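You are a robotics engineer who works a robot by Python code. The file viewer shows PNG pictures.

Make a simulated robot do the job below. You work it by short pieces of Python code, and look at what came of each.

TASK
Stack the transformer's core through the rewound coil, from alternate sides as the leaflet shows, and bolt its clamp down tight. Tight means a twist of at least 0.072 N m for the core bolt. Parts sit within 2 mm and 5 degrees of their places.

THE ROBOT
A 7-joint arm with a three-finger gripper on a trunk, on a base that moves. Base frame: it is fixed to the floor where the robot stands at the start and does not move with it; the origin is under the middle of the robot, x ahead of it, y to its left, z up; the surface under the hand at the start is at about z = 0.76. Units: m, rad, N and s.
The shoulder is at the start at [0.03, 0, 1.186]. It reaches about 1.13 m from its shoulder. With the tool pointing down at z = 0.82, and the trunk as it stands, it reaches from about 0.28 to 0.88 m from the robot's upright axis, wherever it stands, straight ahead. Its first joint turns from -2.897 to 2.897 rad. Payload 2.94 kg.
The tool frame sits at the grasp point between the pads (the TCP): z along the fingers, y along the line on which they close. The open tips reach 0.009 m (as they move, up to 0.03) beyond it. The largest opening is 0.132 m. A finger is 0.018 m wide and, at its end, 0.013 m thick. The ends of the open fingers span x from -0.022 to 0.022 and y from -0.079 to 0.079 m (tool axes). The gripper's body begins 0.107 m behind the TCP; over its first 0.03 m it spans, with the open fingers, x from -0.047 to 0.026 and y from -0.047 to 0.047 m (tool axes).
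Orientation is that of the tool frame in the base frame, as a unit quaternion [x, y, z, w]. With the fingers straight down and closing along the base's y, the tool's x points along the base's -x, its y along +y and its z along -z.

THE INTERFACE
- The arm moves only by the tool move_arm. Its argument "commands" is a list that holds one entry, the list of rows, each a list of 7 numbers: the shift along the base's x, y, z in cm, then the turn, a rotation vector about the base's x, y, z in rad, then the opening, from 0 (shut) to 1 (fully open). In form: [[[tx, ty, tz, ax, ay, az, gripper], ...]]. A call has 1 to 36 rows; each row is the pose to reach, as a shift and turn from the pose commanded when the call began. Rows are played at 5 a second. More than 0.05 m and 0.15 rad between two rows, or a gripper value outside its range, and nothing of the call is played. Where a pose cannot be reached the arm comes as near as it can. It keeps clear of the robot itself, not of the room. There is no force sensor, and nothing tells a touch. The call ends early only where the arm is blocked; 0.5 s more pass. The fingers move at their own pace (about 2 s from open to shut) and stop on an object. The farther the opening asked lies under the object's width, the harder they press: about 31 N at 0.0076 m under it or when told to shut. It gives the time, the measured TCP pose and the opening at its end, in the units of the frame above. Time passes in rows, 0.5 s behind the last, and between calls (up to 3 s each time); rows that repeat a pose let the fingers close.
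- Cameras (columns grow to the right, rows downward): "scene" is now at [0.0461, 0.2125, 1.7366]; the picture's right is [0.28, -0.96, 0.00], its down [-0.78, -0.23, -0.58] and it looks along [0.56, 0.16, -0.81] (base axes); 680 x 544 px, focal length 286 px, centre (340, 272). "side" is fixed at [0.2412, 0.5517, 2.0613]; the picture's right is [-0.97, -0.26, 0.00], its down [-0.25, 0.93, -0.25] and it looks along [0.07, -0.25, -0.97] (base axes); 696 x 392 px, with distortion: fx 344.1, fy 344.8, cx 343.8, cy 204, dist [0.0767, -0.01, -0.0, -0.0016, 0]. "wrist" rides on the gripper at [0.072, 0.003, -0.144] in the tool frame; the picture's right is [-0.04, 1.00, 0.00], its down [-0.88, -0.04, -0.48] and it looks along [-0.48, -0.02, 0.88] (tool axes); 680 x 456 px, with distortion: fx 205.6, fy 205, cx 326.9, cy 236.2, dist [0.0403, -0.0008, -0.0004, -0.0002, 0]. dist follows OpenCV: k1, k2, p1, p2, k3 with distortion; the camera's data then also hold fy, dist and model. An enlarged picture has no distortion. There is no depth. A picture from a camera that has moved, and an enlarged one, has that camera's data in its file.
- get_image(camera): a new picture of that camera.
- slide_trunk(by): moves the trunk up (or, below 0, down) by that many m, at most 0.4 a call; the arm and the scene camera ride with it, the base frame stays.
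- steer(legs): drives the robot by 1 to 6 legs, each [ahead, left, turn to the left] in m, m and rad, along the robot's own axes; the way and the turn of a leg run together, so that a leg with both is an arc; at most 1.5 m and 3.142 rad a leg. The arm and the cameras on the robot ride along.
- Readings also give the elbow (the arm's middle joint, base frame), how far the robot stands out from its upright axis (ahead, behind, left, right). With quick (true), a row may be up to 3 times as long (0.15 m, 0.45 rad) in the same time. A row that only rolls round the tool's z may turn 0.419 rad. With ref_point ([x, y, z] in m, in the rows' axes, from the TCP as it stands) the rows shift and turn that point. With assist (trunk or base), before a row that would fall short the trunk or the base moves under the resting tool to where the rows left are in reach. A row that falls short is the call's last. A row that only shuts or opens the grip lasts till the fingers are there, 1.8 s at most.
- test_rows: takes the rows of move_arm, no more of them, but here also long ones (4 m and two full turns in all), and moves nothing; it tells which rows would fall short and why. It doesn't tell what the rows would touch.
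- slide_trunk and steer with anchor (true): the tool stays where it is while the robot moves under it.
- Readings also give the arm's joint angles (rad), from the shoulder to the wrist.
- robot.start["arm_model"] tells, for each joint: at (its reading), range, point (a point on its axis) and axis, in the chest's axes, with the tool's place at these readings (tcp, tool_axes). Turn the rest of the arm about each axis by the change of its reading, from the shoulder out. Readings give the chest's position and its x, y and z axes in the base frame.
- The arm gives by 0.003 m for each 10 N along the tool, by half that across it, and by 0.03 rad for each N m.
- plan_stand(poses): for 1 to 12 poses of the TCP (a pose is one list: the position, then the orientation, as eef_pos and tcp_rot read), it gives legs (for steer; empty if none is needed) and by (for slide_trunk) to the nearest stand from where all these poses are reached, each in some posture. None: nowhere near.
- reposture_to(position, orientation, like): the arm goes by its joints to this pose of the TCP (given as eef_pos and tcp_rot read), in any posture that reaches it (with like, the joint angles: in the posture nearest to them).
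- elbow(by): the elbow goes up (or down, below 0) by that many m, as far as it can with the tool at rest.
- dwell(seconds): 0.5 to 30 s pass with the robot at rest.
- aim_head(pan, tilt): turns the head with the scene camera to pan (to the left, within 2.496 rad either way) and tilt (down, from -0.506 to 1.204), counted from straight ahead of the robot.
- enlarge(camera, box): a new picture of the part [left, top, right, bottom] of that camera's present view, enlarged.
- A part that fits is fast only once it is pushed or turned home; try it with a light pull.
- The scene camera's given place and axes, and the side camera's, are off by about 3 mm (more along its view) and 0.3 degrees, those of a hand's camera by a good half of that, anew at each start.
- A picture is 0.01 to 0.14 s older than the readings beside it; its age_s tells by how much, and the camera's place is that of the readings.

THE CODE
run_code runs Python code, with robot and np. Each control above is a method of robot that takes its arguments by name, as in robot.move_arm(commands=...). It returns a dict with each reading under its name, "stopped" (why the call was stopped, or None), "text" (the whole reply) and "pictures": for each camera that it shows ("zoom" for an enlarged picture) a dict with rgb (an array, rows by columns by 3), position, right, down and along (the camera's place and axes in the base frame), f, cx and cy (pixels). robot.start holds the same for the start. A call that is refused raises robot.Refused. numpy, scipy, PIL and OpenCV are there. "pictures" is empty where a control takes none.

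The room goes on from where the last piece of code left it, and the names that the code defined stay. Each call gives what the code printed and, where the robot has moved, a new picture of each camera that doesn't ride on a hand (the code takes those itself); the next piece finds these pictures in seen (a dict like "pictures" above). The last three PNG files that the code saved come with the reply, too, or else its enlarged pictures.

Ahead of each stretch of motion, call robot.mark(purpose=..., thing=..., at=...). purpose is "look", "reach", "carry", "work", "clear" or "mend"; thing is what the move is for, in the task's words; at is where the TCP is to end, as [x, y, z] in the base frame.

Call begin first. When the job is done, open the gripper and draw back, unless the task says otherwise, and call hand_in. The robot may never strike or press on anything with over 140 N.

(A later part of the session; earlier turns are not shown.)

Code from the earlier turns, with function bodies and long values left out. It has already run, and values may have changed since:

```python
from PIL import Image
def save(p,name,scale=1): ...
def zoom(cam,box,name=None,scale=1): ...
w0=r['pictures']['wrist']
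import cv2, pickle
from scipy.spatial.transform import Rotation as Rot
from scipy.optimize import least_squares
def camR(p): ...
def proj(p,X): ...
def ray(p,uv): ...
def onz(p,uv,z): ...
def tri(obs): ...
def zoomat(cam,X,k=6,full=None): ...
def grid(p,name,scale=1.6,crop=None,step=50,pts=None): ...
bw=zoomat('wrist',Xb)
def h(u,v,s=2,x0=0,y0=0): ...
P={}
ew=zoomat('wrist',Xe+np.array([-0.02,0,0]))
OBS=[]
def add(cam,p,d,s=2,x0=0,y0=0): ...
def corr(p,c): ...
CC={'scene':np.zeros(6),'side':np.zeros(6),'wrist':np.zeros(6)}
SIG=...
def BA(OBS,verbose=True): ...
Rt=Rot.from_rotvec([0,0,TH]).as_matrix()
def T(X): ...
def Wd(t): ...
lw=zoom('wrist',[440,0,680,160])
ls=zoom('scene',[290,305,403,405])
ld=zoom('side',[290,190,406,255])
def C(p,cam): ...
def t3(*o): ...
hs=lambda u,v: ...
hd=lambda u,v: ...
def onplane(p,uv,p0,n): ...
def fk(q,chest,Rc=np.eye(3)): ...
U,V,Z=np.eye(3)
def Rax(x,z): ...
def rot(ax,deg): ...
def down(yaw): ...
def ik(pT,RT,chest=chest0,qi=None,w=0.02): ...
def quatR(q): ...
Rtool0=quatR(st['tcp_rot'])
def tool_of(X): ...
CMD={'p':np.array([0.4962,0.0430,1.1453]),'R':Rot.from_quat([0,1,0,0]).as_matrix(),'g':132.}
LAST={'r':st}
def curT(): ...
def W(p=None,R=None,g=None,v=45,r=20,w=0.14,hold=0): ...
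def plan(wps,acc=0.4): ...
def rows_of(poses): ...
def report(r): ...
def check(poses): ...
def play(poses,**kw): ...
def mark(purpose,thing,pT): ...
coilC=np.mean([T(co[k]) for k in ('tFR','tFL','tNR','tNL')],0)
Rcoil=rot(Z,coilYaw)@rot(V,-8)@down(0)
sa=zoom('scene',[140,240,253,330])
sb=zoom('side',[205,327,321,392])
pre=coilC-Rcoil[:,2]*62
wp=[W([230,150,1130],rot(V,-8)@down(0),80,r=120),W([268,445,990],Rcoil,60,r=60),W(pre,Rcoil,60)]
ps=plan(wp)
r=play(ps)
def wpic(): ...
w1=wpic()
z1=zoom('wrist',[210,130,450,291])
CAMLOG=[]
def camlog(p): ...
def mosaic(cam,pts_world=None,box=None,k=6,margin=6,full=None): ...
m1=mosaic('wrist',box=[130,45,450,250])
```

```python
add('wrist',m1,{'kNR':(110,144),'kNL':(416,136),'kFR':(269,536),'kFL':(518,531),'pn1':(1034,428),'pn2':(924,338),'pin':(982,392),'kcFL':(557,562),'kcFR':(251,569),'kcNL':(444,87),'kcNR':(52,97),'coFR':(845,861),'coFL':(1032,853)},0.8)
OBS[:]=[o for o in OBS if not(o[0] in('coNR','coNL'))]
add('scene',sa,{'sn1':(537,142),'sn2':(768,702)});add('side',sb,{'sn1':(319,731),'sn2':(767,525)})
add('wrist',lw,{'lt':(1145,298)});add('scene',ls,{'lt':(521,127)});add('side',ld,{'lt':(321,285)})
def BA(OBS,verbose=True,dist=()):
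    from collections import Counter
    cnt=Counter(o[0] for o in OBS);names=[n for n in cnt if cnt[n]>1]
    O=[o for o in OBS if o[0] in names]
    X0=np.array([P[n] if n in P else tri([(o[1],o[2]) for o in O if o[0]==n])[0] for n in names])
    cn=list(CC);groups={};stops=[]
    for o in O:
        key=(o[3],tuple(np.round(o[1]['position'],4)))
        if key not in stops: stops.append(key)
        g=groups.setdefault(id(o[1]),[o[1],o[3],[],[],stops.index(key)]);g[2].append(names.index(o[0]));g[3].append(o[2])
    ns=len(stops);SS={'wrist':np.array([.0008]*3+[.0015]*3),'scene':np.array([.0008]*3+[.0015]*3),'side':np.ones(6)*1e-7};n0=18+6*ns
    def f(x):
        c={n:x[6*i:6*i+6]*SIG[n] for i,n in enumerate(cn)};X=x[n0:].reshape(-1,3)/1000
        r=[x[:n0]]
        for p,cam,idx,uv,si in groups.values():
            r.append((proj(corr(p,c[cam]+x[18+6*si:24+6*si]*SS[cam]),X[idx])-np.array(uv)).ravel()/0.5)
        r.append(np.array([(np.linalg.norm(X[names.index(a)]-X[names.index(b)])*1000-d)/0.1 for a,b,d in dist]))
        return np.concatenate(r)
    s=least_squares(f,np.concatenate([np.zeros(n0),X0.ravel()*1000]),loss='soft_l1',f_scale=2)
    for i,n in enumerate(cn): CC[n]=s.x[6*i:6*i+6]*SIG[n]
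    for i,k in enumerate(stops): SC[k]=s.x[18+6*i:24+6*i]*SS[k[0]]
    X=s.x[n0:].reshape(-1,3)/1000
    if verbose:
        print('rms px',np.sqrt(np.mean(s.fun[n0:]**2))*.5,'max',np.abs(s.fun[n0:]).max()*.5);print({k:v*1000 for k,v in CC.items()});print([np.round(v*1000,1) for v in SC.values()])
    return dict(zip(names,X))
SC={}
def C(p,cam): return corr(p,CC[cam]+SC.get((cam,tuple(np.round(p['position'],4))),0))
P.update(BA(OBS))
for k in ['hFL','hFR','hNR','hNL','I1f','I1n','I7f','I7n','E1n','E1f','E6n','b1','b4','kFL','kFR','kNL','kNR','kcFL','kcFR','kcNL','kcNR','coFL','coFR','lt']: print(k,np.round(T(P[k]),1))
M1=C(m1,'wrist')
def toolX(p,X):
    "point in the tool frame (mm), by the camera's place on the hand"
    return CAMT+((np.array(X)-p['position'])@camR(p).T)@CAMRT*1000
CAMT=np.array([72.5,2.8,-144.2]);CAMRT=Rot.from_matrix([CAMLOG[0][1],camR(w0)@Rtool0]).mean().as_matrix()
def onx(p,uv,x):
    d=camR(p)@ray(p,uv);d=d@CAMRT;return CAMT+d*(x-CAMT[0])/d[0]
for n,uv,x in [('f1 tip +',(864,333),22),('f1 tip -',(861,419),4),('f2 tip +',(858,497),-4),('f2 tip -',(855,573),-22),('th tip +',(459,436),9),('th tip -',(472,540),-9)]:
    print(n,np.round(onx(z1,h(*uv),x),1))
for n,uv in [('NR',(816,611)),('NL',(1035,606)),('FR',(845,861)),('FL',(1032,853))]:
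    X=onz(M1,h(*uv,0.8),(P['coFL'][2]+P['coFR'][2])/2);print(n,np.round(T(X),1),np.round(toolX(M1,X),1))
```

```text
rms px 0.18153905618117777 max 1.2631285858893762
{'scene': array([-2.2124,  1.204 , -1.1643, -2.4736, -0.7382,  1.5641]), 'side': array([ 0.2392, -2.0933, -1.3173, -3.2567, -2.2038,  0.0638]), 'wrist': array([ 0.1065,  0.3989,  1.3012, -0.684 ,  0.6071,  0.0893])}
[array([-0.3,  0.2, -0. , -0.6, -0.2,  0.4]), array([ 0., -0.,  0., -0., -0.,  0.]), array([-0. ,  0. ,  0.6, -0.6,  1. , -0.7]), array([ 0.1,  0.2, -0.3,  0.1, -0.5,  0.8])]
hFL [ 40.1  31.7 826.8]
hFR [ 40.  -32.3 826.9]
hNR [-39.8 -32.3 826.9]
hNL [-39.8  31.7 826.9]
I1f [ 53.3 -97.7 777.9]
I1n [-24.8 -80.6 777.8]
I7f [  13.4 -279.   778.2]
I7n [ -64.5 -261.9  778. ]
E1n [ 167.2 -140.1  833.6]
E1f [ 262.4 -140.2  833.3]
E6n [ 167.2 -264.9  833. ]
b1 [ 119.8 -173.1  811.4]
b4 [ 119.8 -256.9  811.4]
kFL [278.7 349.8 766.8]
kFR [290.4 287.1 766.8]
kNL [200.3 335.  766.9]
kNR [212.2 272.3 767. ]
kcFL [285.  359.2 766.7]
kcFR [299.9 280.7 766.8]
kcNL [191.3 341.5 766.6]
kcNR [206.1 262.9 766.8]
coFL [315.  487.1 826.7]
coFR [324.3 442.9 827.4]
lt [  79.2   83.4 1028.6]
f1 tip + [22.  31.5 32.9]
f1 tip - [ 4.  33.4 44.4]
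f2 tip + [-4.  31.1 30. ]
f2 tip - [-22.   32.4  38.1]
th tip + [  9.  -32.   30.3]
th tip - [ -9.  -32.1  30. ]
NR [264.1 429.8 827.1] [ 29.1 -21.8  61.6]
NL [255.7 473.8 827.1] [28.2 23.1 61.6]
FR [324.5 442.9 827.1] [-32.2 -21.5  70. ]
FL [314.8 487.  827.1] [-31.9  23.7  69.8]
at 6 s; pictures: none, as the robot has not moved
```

```python
p,R=curT();tgt=p+R@np.array([-1.5,0.8,56])
mark('reach','rewound coil',tgt)
ps=plan([W(tgt,v=30)]);ps+=[(tgt,R,40)]
r=play(ps)
m2=mosaic('wrist',box=[230,110,430,300]);camlog(m2);grid(m2,'a.png',1,step=100)
```

```text
t=8.0 cmd [289.18 459.02 835.79] err [-1.5 -2.   1.5] rot [ 0.17  0.06 -0.1 ] w=46.7/40.0 q=[-1.1   1.21  0.16  0.68 -0.08  0.95  0.55] stop=None
at 8 s; pictures: scene, side, a.png
```

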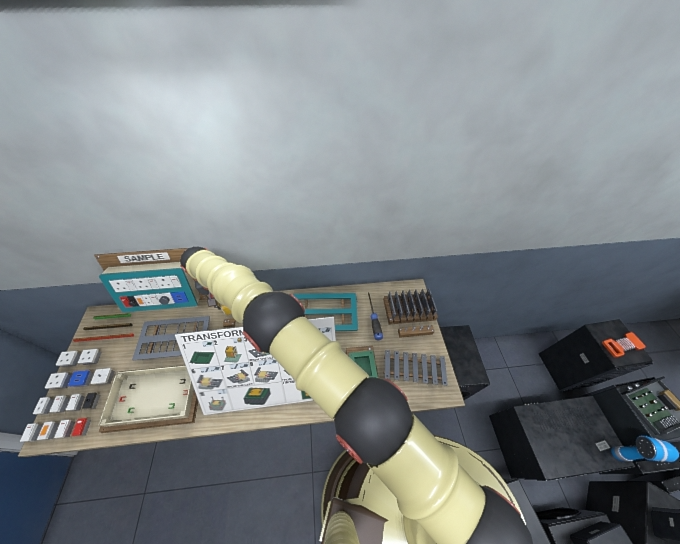

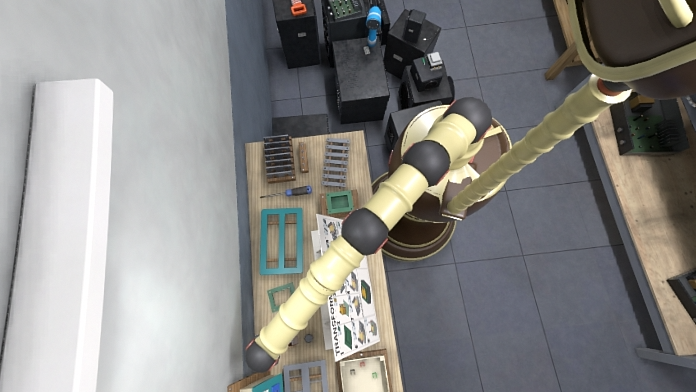

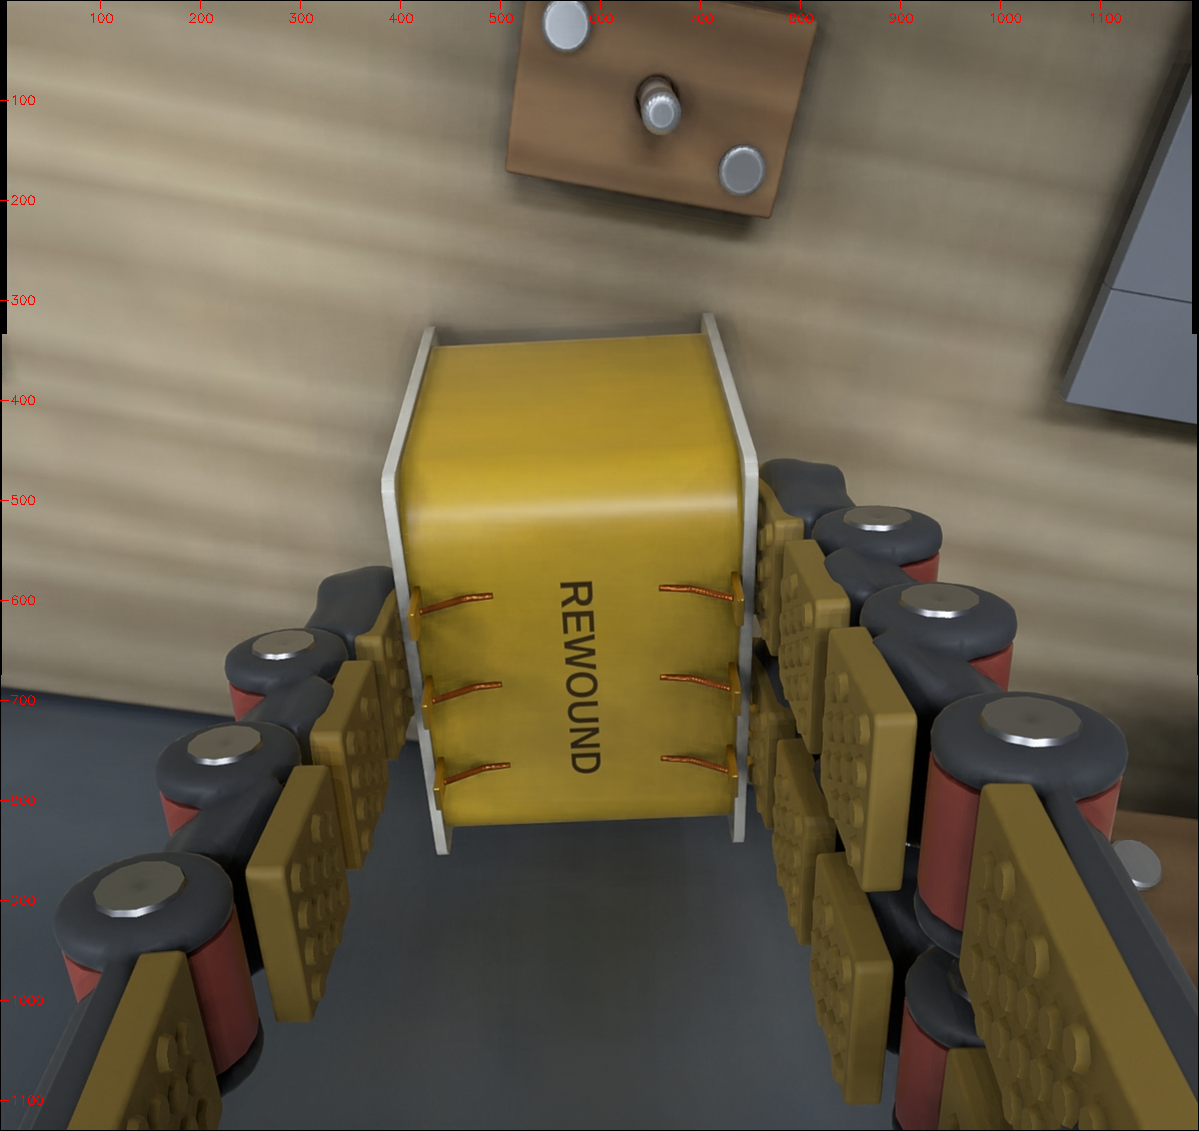

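```python
p,R=curT();Rb=rot(V,-8)@down(0)
hov=np.array([0.5,0.5,907.])
wp=[W(p-R[:,2]*60,r=30),W([255,330,935],r=80),W([235,0,945],Rb,r=110),W(hov+[0,0,30],r=25),W(hov,v=20)]
ps=plan(wp);print(len(ps),check(ps)['text'])
for p_,R_,g_ in ps[10:20]: print(np.round(p_))
mark('carry','rewound coil',hov-[0,0,25])
r=play(ps)
m3=mosaic('wrist',box=[220,90,440,280]);camlog(m3);grid(m3,'a.png',1,step=100)
```

```text
20 every row is in reach
[240.  95. 942.]
[228.  53. 943.]
[200.  20. 943.]
[161.   4. 942.]
[117.   0. 941.]
[ 74.   0. 940.]
[ 32.   0. 938.]
[  6.   0. 933.]
[  0.   0. 916.]
[  0.   0. 907.]
t=13.1 cmd [  0.5   0.5 907. ] err [-0.8 -0.7  1.7] rot [-0.    0.17 -0.22] w=46.7/40.0 q=[-0.66 -0.04  0.75  2.09 -0.18  0.21  0.44] stop=None
at 13 s; pictures: scene, side, a.png
```

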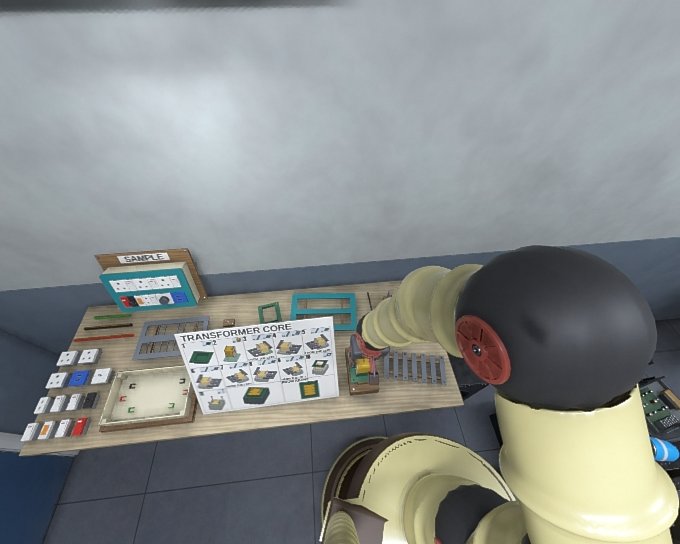

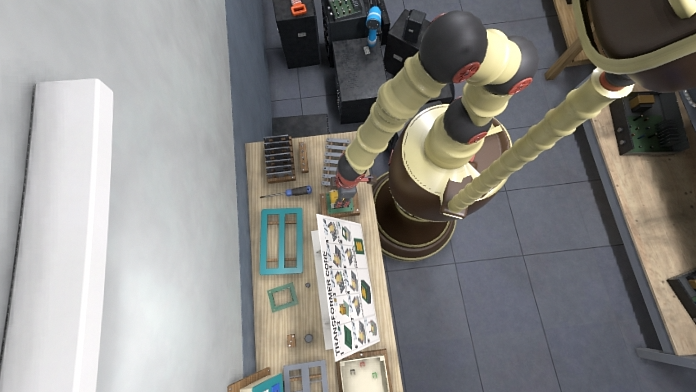

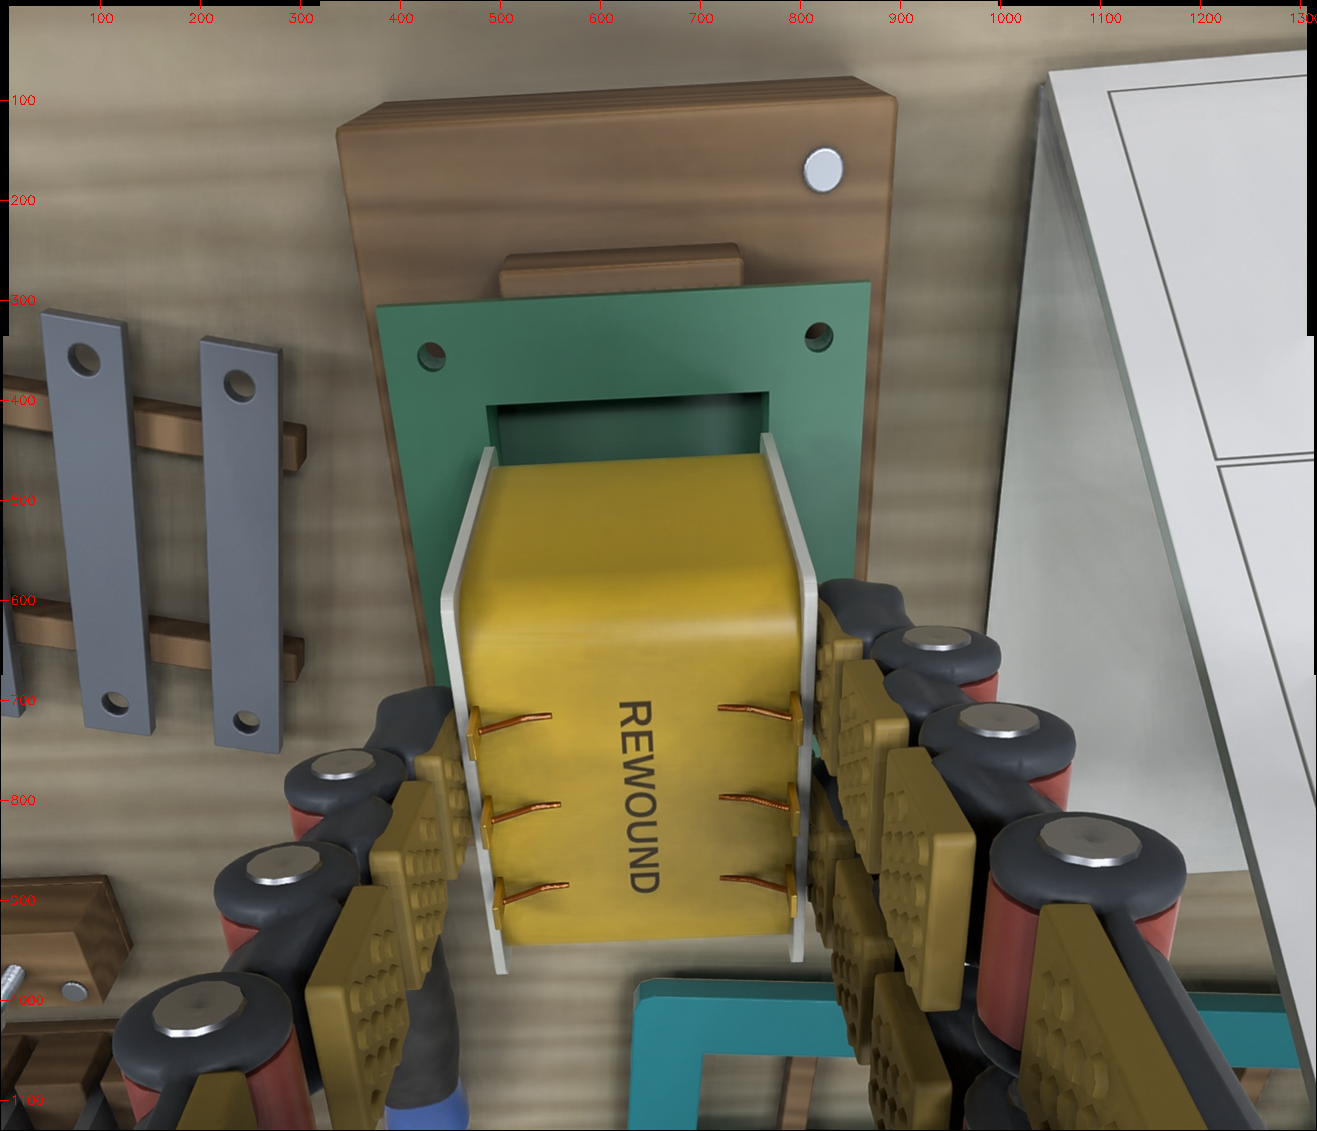

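```python
from scipy.ndimage import map_coordinates, gaussian_filter
def cT(p,cam='wrist'):
    q=C(p,cam);o=dict(q);o['position']=T(q['position'])
    for k in('right','down','along'): o[k]=q[k]@Rt
    if 'blur' not in p: p['blur']=np.stack([gaussian_filter(p['rgb'][...,i].astype(np.float32),0.8) for i in range(3)],-1)
    o['blur']=p['blur'];return o
def seg(a,b,step=1.5,trim=0.8):
    a=np.array(a,float);b=np.array(b,float);L=np.linalg.norm(b-a);d=(b-a)/L;n=max(2,int((L-2*trim)/step)+1)
    s=np.linspace(trim,L-trim,n);return np.hstack([a+s[:,None]*d,np.tile(d,(n,1))])
def circ(c,r,n=20,ax=(U,V),a0=0,a1=360):
    t=np.radians(np.linspace(a0,a1,n,endpoint=False));e1,e2=ax
    return np.hstack([np.array(c)+r*(np.cos(t)[:,None]*e1+np.sin(t)[:,None]*e2),-np.sin(t)[:,None]*e1+np.cos(t)[:,None]*e2])
def edgesearch(c,uv,nr,k,thr=3):
    s=np.arange(-k-1,k+1.01,0.5);tg=np.stack([-nr[:,1],nr[:,0]],1);prof=0
    for o in(-1.5,0,1.5):
        q=uv[:,None,:]+s[None,:,None]*nr[:,None,:]+o*tg[:,None,:]
        prof=prof+np.stack([map_coordinates(c['blur'][...,i],[q[...,1],q[...,0]],order=1,mode='nearest') for i in range(3)],-1)/3
    g=np.linalg.norm(prof[:,2:]-prof[:,:-2],axis=2);s=s[1:-1]
    loc=np.zeros_like(g,bool);loc[:,1:-1]=(g[:,1:-1]>=g[:,:-2])&(g[:,1:-1]>=g[:,2:])
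    sc=np.sqrt(g)*np.exp(-.5*(s/(k*.7))**2)*loc;j=np.clip(sc.argmax(1),1,len(s)-2);i=np.arange(len(j))
    a,b,d=g[i,j-1],g[i,j],g[i,j+1];off=s[j]+0.5*np.clip(0.5*(a-d)/np.minimum(a-2*b+d,-1e-6),-1,1)
    H,W_=c['blur'].shape[:2];ok=(b>thr)&(sc.max(1)>0)&(uv[:,0]>k+3)&(uv[:,1]>k+3)&(uv[:,0]<W_-k-3)&(uv[:,1]<H-k-3)
    return off,ok
def fit(cs,model,R,t,st_=3.,sr=0.5,ks=(10,5,2.5,2),par=None,sp=0.5,draw=None,verbose=True,scale=1,pad=60):
    "cs: camera(s) in the bench frame; model: array or function of par (or list, one per camera). Returns R,t,par"
    if not isinstance(cs,list): cs=[cs];model=[model]
    par=np.zeros(0) if par is None else np.array(par,float);t=np.array(t,float)
    sig=np.concatenate([np.ones(3)*st_,np.radians(np.ones(3)*sr),np.ones(len(par))*sp]);x=np.zeros(len(sig))
    def pts(x,i):
        y=x*sig;M=model[i](par+y[6:]) if callable(model[i]) else model[i];Rr=Rot.from_rotvec(y[3:6]).as_matrix()@R
        return M[:,:3]@Rr.T+t+y[:3],M[:,3:]@Rr.T
    for k in ks:
        D=[]
        for i,c in enumerate(cs):
            X,d=pts(x,i);uv=proj(c,X);tg=proj(c,X+d*.1)-uv;tg/=np.linalg.norm(tg,axis=1)[:,None];nr=np.stack([tg[:,1],-tg[:,0]],1)
            off,ok=edgesearch(c,uv,nr,k);D.append((uv+off[:,None]*nr,nr,ok))
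        def f(x): return np.concatenate([x]+[(((proj(c,pts(x,i)[0])-D[i][0])*D[i][1]).sum(1)/0.7)[D[i][2]] for i,c in enumerate(cs)])
        def rho(z):
            n=len(x);o=np.empty((3,len(z)));s2=max(1,k/3)**2;o[0]=s2*np.log1p(z/s2);o[1]=1/(1+z/s2);o[2]=-1/s2/(1+z/s2)**2;o[0,:n]=z[:n];o[1,:n]=1;o[2,:n]=0;return o
        s=least_squares(f,x,loss=rho);x=s.x
    res=s.fun[len(x):]*.7;y=x*sig;Rr=Rot.from_rotvec(y[3:6]).as_matrix()@R
    if verbose: print(' fit t',np.round(t+y[:3],2),'rot',np.round(Rot.from_matrix(Rr).as_rotvec(degrees=True),2),'par',np.round(par+y[6:],2),f'inl {np.sum(np.abs(res)<1)}/{sum(len(d[2]) for d in D)} med {np.median(np.abs(res)):.2f}')
    for i,c in enumerate(cs):
        uv=proj(c,pts(x,i)[0]);good=D[i][2]&(np.abs(((uv-D[i][0])*D[i][1]).sum(1))<1);DR.append((c['rgb'],uv,good))
    return Rr,t+y[:3],par+y[6:]
DR=[]
def show(name,scale=1.5,pad=40,img=None):
    img=DR[-1][0] if img is None else img;L=[d for d in DR if d[0] is img];uv=np.vstack([d[1] for d in L]);g=np.concatenate([d[2] for d in L])
    x0,y0=np.maximum(uv.min(0)-pad,0).astype(int);x1,y1=(uv.max(0)+pad).astype(int);im=img[y0:y1,x0:x1];scale=min(scale,1400/max(im.shape[:2]))
    im=cv2.resize(im,None,fx=scale,fy=scale,interpolation=cv2.INTER_CUBIC).copy()
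    for (u,v),ok in zip(uv,g): cv2.circle(im,(int(((u-x0+.5)*scale-.5)*8),int(((v-y0+.5)*scale-.5)*8)),9,(0,255,255) if ok else (255,0,0),-1,cv2.LINE_AA,3)
    Image.fromarray(im).save(name);DR[:]=[d for d in DR if d[0] is not img]
ZB=826.9;I3=np.eye(3)
c3=cT(m3)
def baseM(p):
    a,b,rh=p
    return np.vstack([seg((-48,-40,0),(-48,40,0)),seg((-48,-40,0),(10,-40,0)),seg((-48,40,0),(10,40,0)),seg((-a,-b,0),(-a,b,0)),seg((-a,-b,0),(-25,-b,0),.7),seg((-a,b,0),(-25,b,0),.7),circ((-40,-32,0),rh),circ((-40,32,0),rh)])
Rb_,tb,pb=fit(c3,baseM,I3,[0,0,ZB],sr=0.15,par=[31.8,23.8,2.3],ks=(14,8,4,2))
def coilM(p):
    a,b,H,fl=p;L=[]
    for s in(-1,1):
        L+=[seg((-a+3,s*b,H),(a-3,s*b,H)),seg((-a,s*b,3),(-a,s*b,H-3)),seg((-a,s*(b-fl),8),(-a,s*(b-fl),H-3)),seg((-a+3,s*(b-fl),H),(-17,s*(b-fl),H)),seg((19,s*(b-fl),H),(a-3,s*(b-fl),H))]
    return np.vstack(L)
for n,uv in [('bR',(489,448)),('bL',(766,433))]: print(n,[np.round(onz(c3,uv,z),1) for z in(836,838)])
Rc_,tc,pc=fit(c3,coilM,I3,[0,0,837],sr=1.0,par=[31.3,23.35,62,1.6],sp=np.array([.2,.05,.5,.2]),ks=(8,4,2,2))
show('a.png',2)
```

```text
fit t [  0.4    0.35 825.96] rot [-0.02 -0.01  0.02] par [31.84 23.97  2.34] inl 211/216 med 0.06
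bR [array([-27.3, -22.6, 836. ]), array([-27.9, -22.3, 838. ])]
bL [array([-27.5,  23. , 836. ]), array([-28.1,  22.8, 838. ])]
Traceback (most recent call last):
  File "code31", line 66, in <module>
    Rc_,tc,pc=fit(c3,coilM,I3,[0,0,837],sr=1.0,par=[31.3,23.35,62,1.6],sp=np.array([.2,.05,.5,.2]),ks=(8,4,2,2))
              ~~~^^^^^^^^^^^^^^^^^^^^^^^^^^^^^^^^^^^^^^^^^^^^^^^^^^^^^^^^^^^^^^^^^^^^^^^^^^^^^^^^^^^^^^^^^^^^^^^
  File "code31", line 41, in fit
    s=least_squares(f,x,loss=rho);x=s.x
  File "code31", line 38, in f
    def f(x): return np.concatenate([x]+[(((proj(c,pts(x,i)[0])-D[i][0])*D[i][1]).sum(1)/0.7)[D[i][2]] for i,c in enumerate(cs)])
                                            ~~~~~~~~~~~~~~~~~~~^~~~~~~~
ValueError: operands could not be broadcast together with shapes (242,2) (240,2)
at 13 s; pictures: none, as the robot has not moved
```

```python
def seg(a,b,step=1.5,trim=0.8):
    a=np.array(a,float);b=np.array(b,float);L=np.linalg.norm(b-a);d=(b-a)/L;n=max(2,int((L-2*trim)/step+.0137)+1)
    s=np.linspace(trim,L-trim,n);return np.hstack([a+s[:,None]*d,np.tile(d,(n,1))])
def lin(fn,p0):
    p0=np.array(p0,float);M0=fn(p0);J=[(fn(p0+1e-5*e)-M0)/1e-5 for e in np.eye(len(p0))]
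    return lambda p:M0+np.tensordot(np.array(p)-p0,J,1)
pc0=[31.3,23.35,62,1.6]
Rc_,tc,pc=fit(c3,lin(coilM,pc0),I3,[2.5,0,837],sr=1.0,par=pc0,sp=np.array([.2,.05,.5,.2]),ks=(8,4,2,2))
show('a.png',2)
```

```text
fit t [  3.07   0.31 836.59] rot [-0.14  0.02  0.08] par [31.3  23.35 61.99  1.62] inl 234/240 med 0.04
at 13 s; pictures: a.png
```

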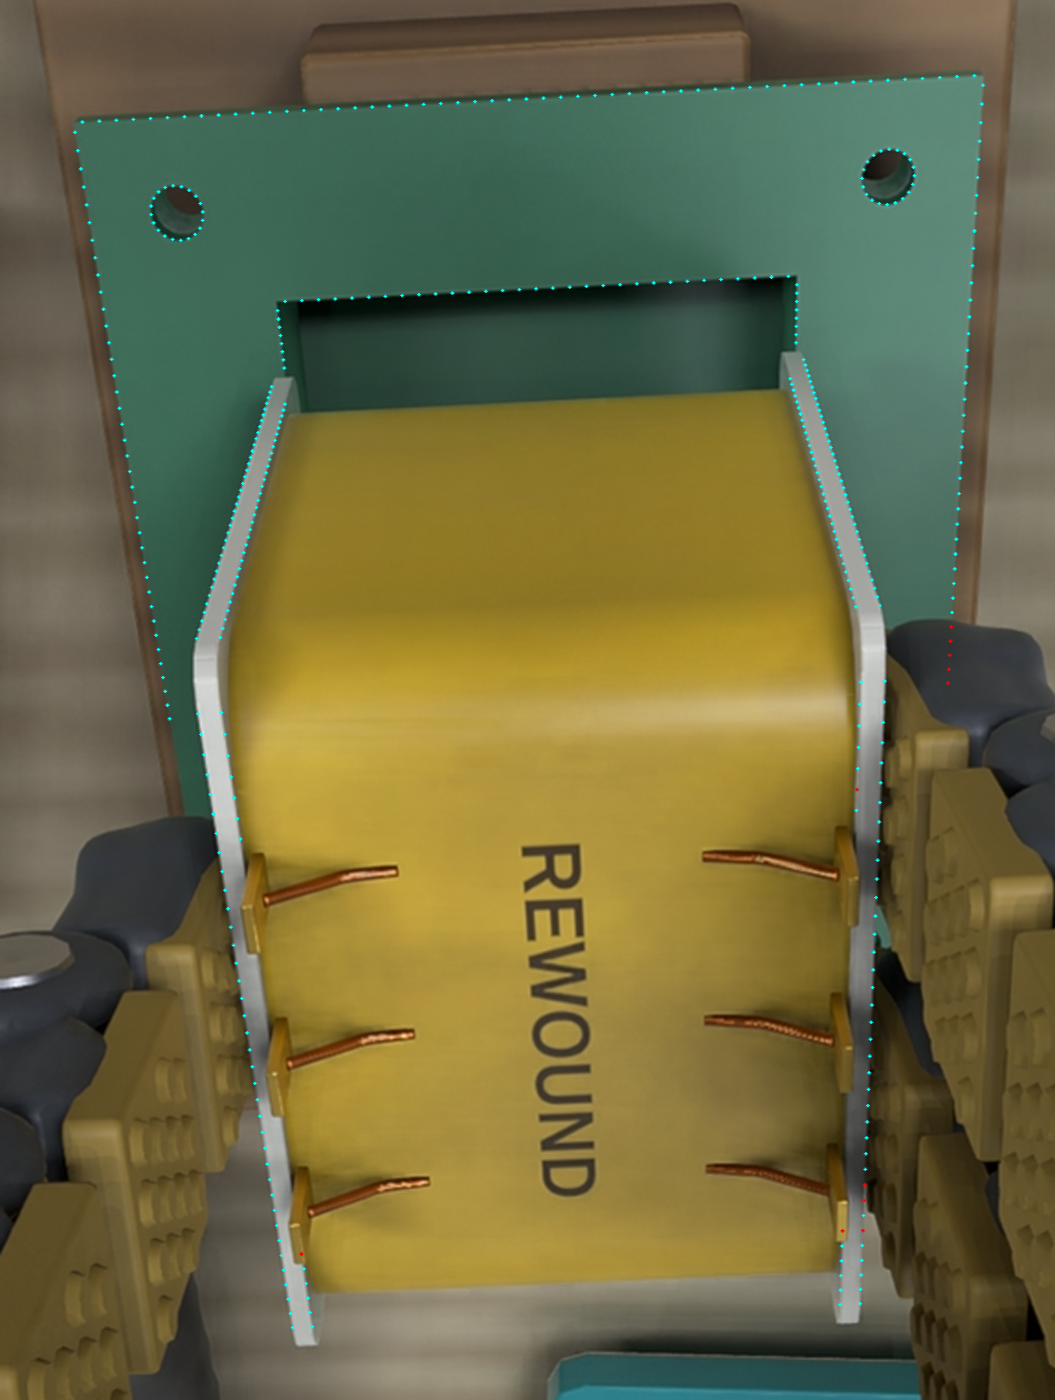

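```python
p,R=curT();tgt=p+[-2.65,0.05,-9.2]
r=play(plan([W(tgt,v=10)]))
m4=mosaic('wrist',box=[260,110,400,260]);camlog(m4);c4=cT(m4)
Rb_,tb,pb=fit(c4,lin(baseM,pb),I3,[0,0,ZB],sr=0.15,par=pb,sp=.05,ks=(14,8,4,2))
Rc_,tc,pc=fit(c4,lin(coilM,pc0),I3,tb+[0,0,1.4],sr=1.0,par=pc0,sp=np.array([.2,.05,.5,.2]),ks=(8,4,2,2))
print(tc-tb);show('a.png',1.5)
```

```text
t=14.1 cmd [ -2.15   0.55 897.8 ] err [ 0.2 -0.5  2.5] rot [-0.    0.17 -0.22] w=46.7/40.0 q=[-0.66 -0.03  0.77  2.08 -0.2   0.18  0.46] stop=None
 fit t [  0.09  -0.43 826.11] rot [-0.05  0.03 -0.02] par [31.86 23.98  2.34] inl 197/216 med 0.05
 fit t [  0.02  -0.46 826.76] rot [-0.26 -0.06  0.06] par [31.3  23.35 61.98  1.62] inl 236/240 med 0.04
[-0.0648 -0.0297  0.6506]
at 14 s; pictures: scene, side, a.png
```

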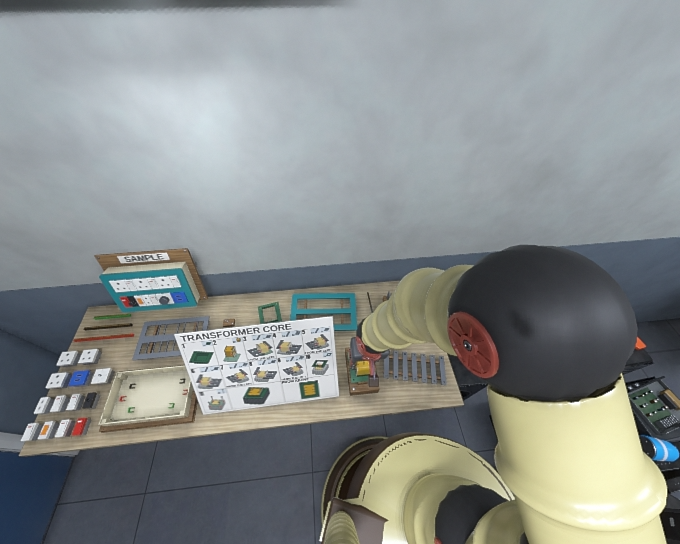

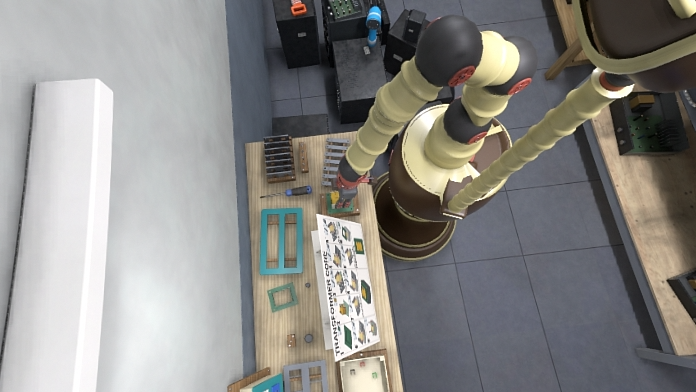

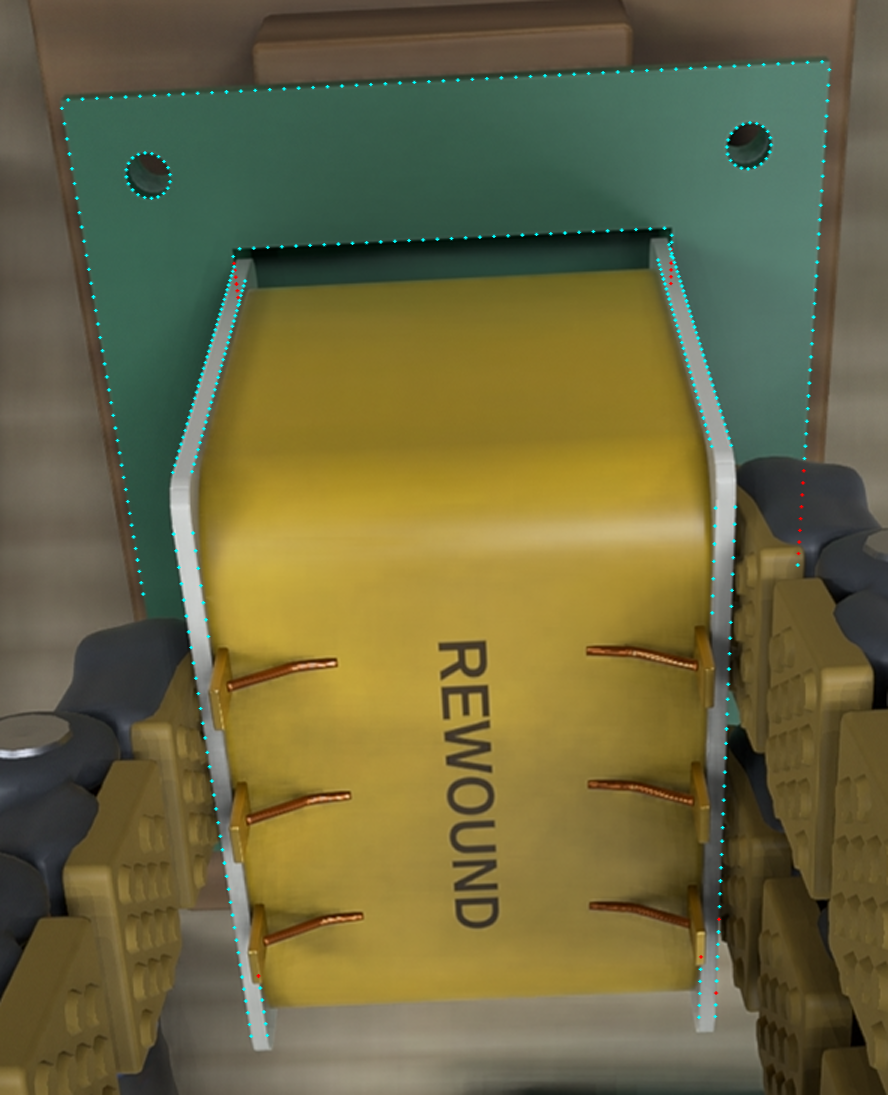

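```python
p,R=curT();tgt=p+[0.05,0,-16.0]
r=play(plan([W(tgt,v=6)]))
m5=mosaic('wrist',box=[260,100,400,260]);camlog(m5);c5=cT(m5)
Rb_,tb,pb=fit(c5,lin(baseM,pb),I3,[0,0,ZB],sr=0.15,par=pb,sp=.05,ks=(14,8,4,2))
Rc_,tc,pc=fit(c5,lin(coilM,pc0),I3,tb+[0,0,-15],sr=1.0,par=pc0,sp=np.array([.2,.05,.5,.2]),ks=(8,4,2,2))
print(tc-tb);show('a.png',1.5)
```

```text
t=14.9 cmd [ -2.1    0.55 881.8 ] err [-0.2 -0.1  2.1] rot [0.23 0.24 0.02] w=46.7/40.0 q=[-0.66 -0.01  0.8   2.06 -0.22  0.15  0.49] stop=None
 fit t [ -0.17   0.13 828.08] rot [-0.17  0.13  0.12] par [32.02 23.97  2.31] inl 171/216 med 0.15
 fit t [ -1.62   0.4  815.86] rot [-0.01  0.01  0.28] par [31.31 23.36 62.08  1.54] inl 153/240 med 0.12
[ -1.457    0.2694 -12.2238]
at 15 s; pictures: scene, side, a.png
```

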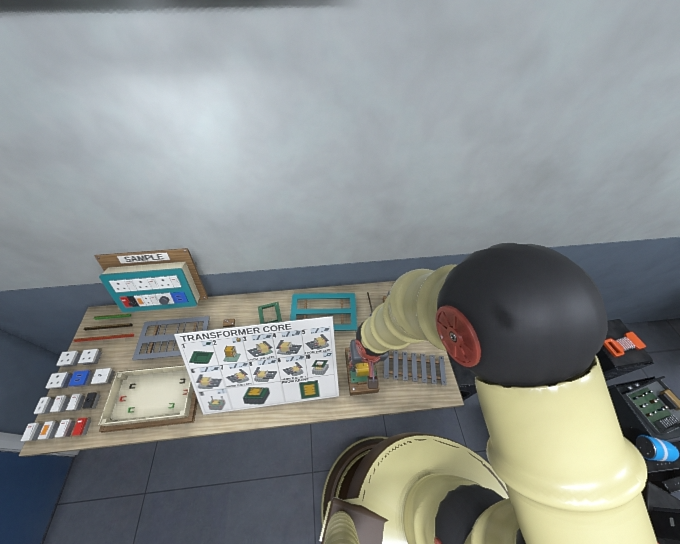

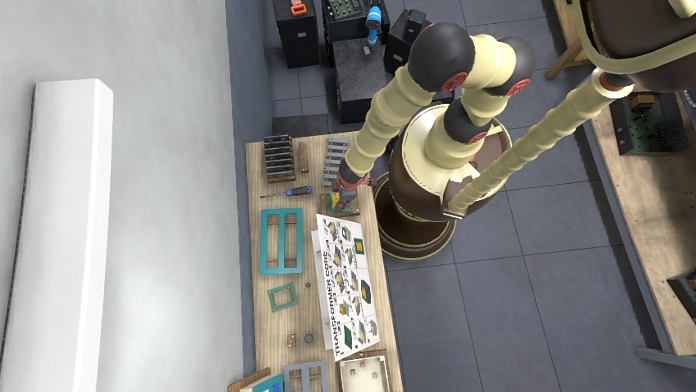

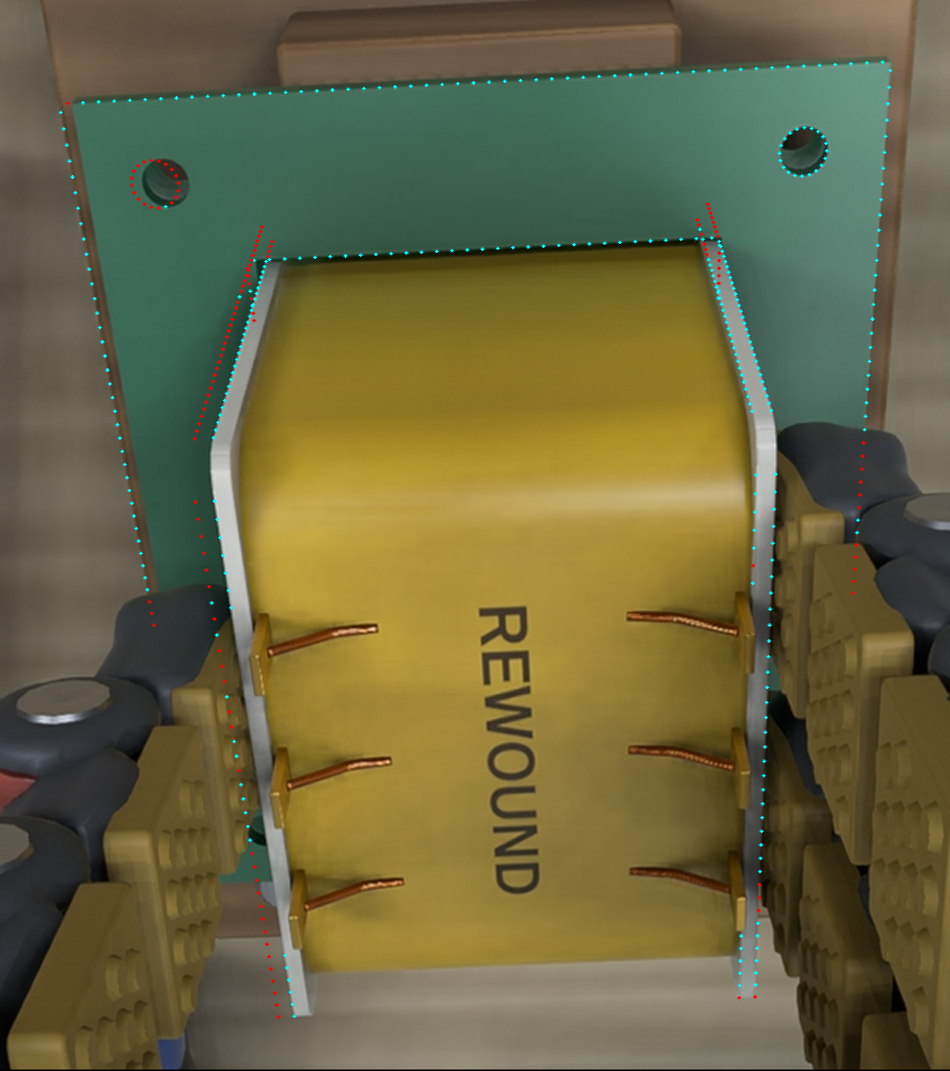

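```python
def grads(c):
    if '_g' not in GC or GC['_id'] is not c['blur']:
        b=np.stack([gaussian_filter(c['blur'][...,i],1.0) for i in range(3)],-1);GC['_g']=(np.gradient(b,axis=1),np.gradient(b,axis=0));GC['_id']=c['blur']
    return GC['_g']
GC={}
def coarse(c,M,R,t,rng=(3,3,3),step=(.3,.3,.75),yaws=(0,)):
    gx,gy=grads(c);H,W_=gx.shape[:2];best=(-1,)
    g=np.stack(np.meshgrid(*[np.arange(-a,a+1e-6,s) for a,s in zip(rng,step)],indexing='ij'),-1).reshape(-1,3)
    M=M[::max(1,len(M)//130)]
    for yw in yaws:
        Rr=rot(Z,yw)@R;X=M[:,:3]@Rr.T+t;uv=proj(c,X);tg=proj(c,X+M[:,3:]@Rr.T*.1)-uv;tg/=np.linalg.norm(tg,axis=1)[:,None]
        q=np.rint(proj(c,(X[None]+g[:,None]).reshape(-1,3))).astype(int);i=np.clip(q[:,1],0,H-1);j=np.clip(q[:,0],0,W_-1)
        a=gx[i,j].reshape(len(g),-1,3)*tg[None,:,1,None]-gy[i,j].reshape(len(g),-1,3)*tg[None,:,0,None]
        s=np.sqrt(np.minimum(np.linalg.norm(a,axis=2),25)).mean(1);k=s.argmax()
        if s[k]>best[0]: best=(s[k],Rr,t+g[k])
    return best[1],best[2]
def loc(c,model,R,t,par=None,rng=(3,3,3),yaws=(0,),ks=(4,2.5,2),**kw):
    if callable(model): model=lin(model,par)
    R,t=coarse(c,model(par) if callable(model) else model,R,np.array(t,float),rng,yaws=yaws)
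    return fit(c,model,R,t,par=par,ks=ks,**kw)
DR.clear();pb=np.array([31.85,23.97,2.34])
Rb_,tb,_=loc(c5,baseM(pb),I3,[0,0,ZB],sr=0.15)
Rc_,tc,_=loc(c5,coilM(pc0),I3,tb+[0,0,-15],sr=1.0)
print(tc-tb);show('a.png',1.5)
```

```text
fit t [  0.56   0.68 825.28] rot [ 0.05 -0.02  0.18] par [] inl 190/216 med 0.08
 fit t [  0.42   1.05 811.34] rot [-0.02 -0.02  0.26] par [] inl 214/240 med 0.09
[ -0.1398   0.3726 -13.937 ]
at 15 s; pictures: a.png
```

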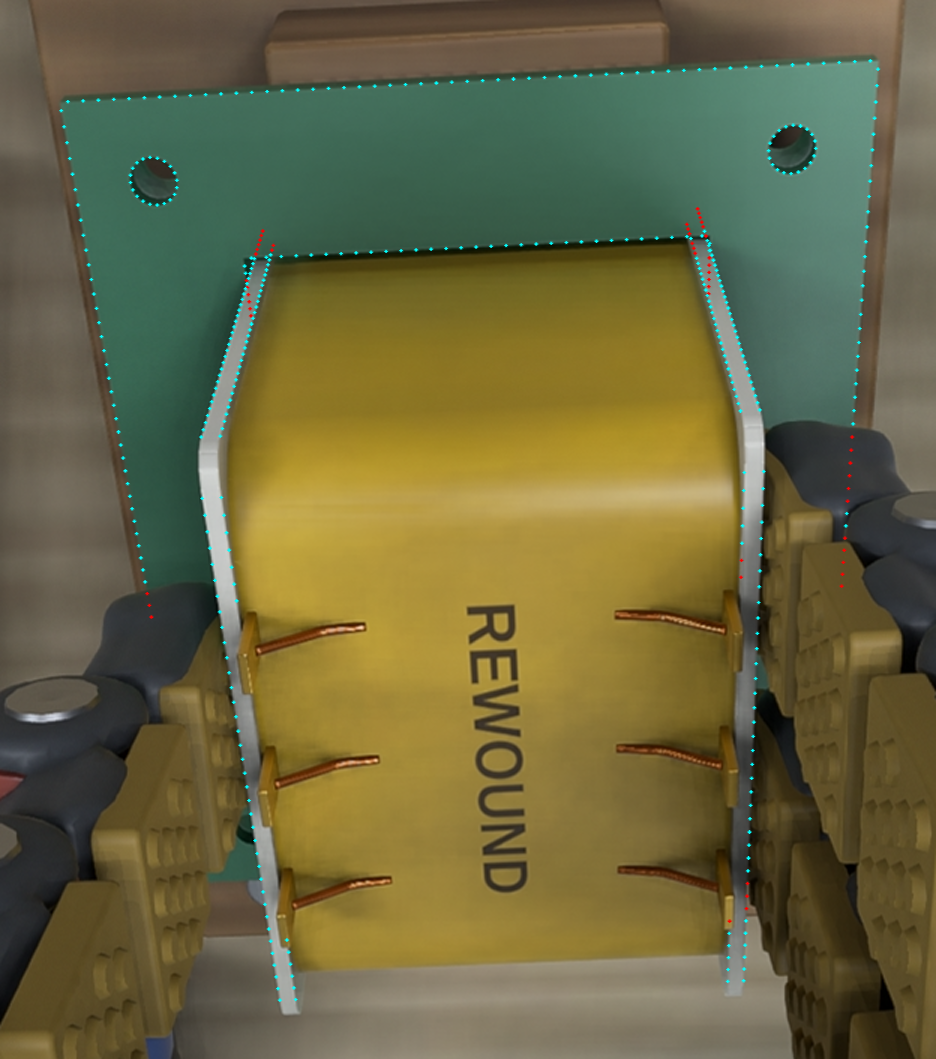

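```python
cb=cT(bw)
for uv in [(846,621),(800,320)]: print(np.round(onplane(cb,h(*uv),np.array([0,23.7,0]),V),2))
print(np.round(onplane(cb,h(898,603),np.array([0,23.7,0]),V),2))
c6=cT(wpic() if False else m3)
for uv in [(497,406),(500,445)]: print(np.round(onplane(c6,uv,np.array([0,0.35-23.97,0]),V),2))
s5=zoomat('side',Wd([0,20,840]));uv=proj(C(s5,'side'),Wd([0,20,840]))[0].astype(int)
grid(s5,'a.png',5,crop=[uv[0]-110,uv[1]-90,uv[0]+110,uv[1]+70],step=20)
m5b=mosaic('wrist',box=[260,100,400,260]);c5b=cT(m5b)
Rb_,tb,_=loc(c5b,baseM(pb),I3,[0,0,ZB],sr=0.15);Rc_,tc,_=loc(c5b,coilM(pc0),I3,tb+[0,0,-15],sr=1.0);print(tc-tb);DR.clear()
```

```text
[ 31.71  23.7  811.09]
[ -6.93  23.7  811.66]
[ 31.97  23.7  826.54]
[-26.69 -23.62 809.6 ]
[-20.29 -23.62 811.68]
 fit t [  0.56   0.68 825.28] rot [ 0.05 -0.02  0.18] par [] inl 190/216 med 0.08
 fit t [  0.42   1.05 811.34] rot [-0.02 -0.02  0.26] par [] inl 213/240 med 0.09
[ -0.1396   0.3751 -13.94  ]
at 15 s; pictures: a.png
```

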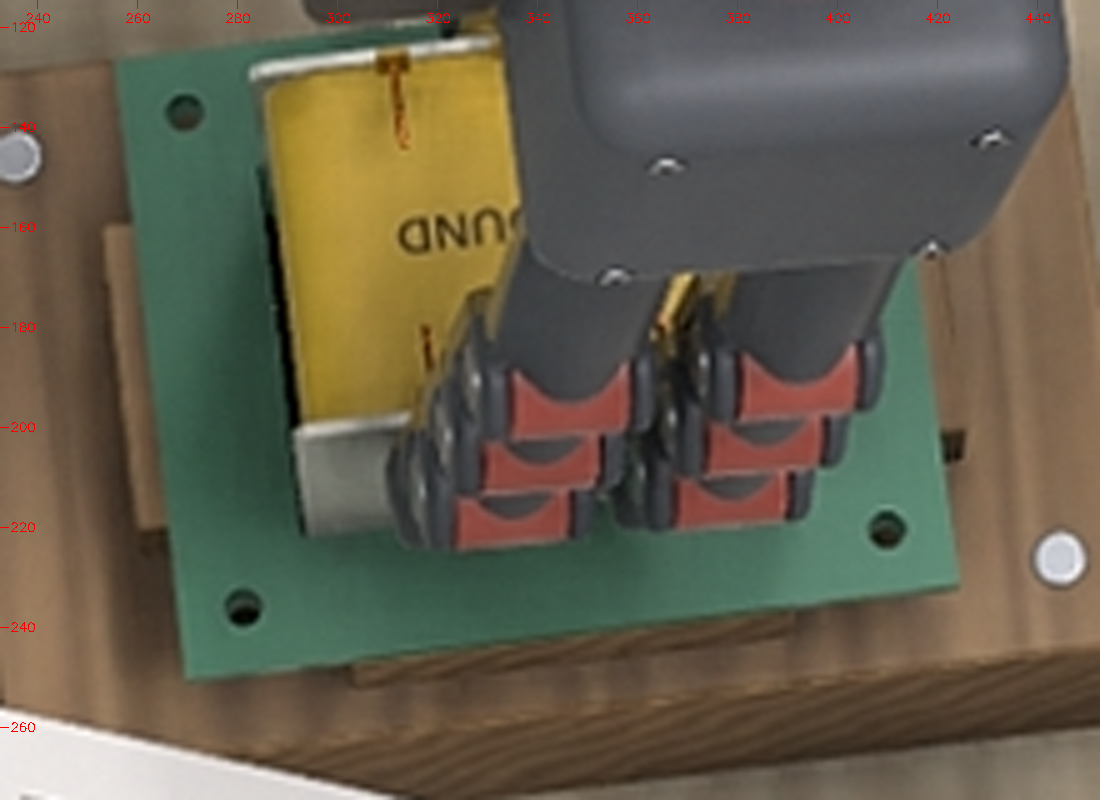

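```python
p,R=curT()
up=np.array([10,-45,985.])
mark('clear','rewound coil',up)
ps=[(p,R,60)];CMDg=CMD['g'];CMD['g']=60
ps+=plan([W(p+[0,0,55],r=25),W(up,g=80)]);CMD['g']=CMDg
r=play(ps)
s6=zoomat('side',Wd([0,20,840]));uv=proj(C(s6,'side'),Wd([0,20,840]))[0].astype(int)
grid(s6,'a.png',6,crop=[uv[0]-100,uv[1]-80,uv[0]+100,uv[1]+60],step=20);print(uv)
m6=mosaic('wrist',box=[130,60,520,300]);camlog(m6);grid(m6,'b.png',0.65,step=100)
ce=cT(ew)
for i in range(7):
    M=lambda p:np.vstack([seg((-46,-p[0]/2,0),(46,-p[0]/2,0)),seg((-46,p[0]/2,0),(46,p[0]/2,0)),seg((-p[1]/2,-2,0),(-p[1]/2,2,0),.5,.3),seg((p[1]/2,-2,0),(p[1]/2,2,0),.5,.3)])
    loc(ce,M,I3,[214.8,-140.1-25*i,833.3],par=[4.3,95.6],rng=(1,1,0),st_=np.array([1,1,.01]),sr=np.array([.01,.01,.5]))
show('c.png',2)
```

```text
t=18.0 cmd [ 10. -45. 985.] err [-0.9 -0.7  2.5] rot [-0.17 -0.03 -0.01] w=80.3/80.0 q=[-0.52 -0.15  0.6   2.16 -0.05  0.39  0.18] stop=None
[343 205]
 fit t [ 214.64 -140.28  833.3 ] rot [-0.  0.  0.] par [ 4.11 95.51] inl 136/136 med 0.09
 fit t [ 214.59 -165.16  833.3 ] rot [0.   0.   0.01] par [ 4.24 95.54] inl 135/136 med 0.06
 fit t [ 214.53 -190.24  833.3 ] rot [-0.    0.    0.01] par [ 4.49 95.54] inl 129/136 med 0.10
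 fit t [ 214.49 -215.12  833.3 ] rot [ 0.    0.   -0.02] par [ 4.42 95.53] inl 128/136 med 0.16
 fit t [ 214.46 -240.13  833.3 ] rot [-0.  0.  0.] par [ 4.31 95.59] inl 134/136 med 0.06
 fit t [ 214.38 -265.06  833.3 ] rot [ 0.    0.   -0.03] par [ 4.3  95.56] inl 136/136 med 0.07
 fit t [ 214.39 -289.93  833.3 ] rot [ 0.   -0.   -0.01] par [ 4.22 95.6 ] inl 118/136 med 0.04
at 18 s; pictures: scene, side, a.png, b.png, c.png
```

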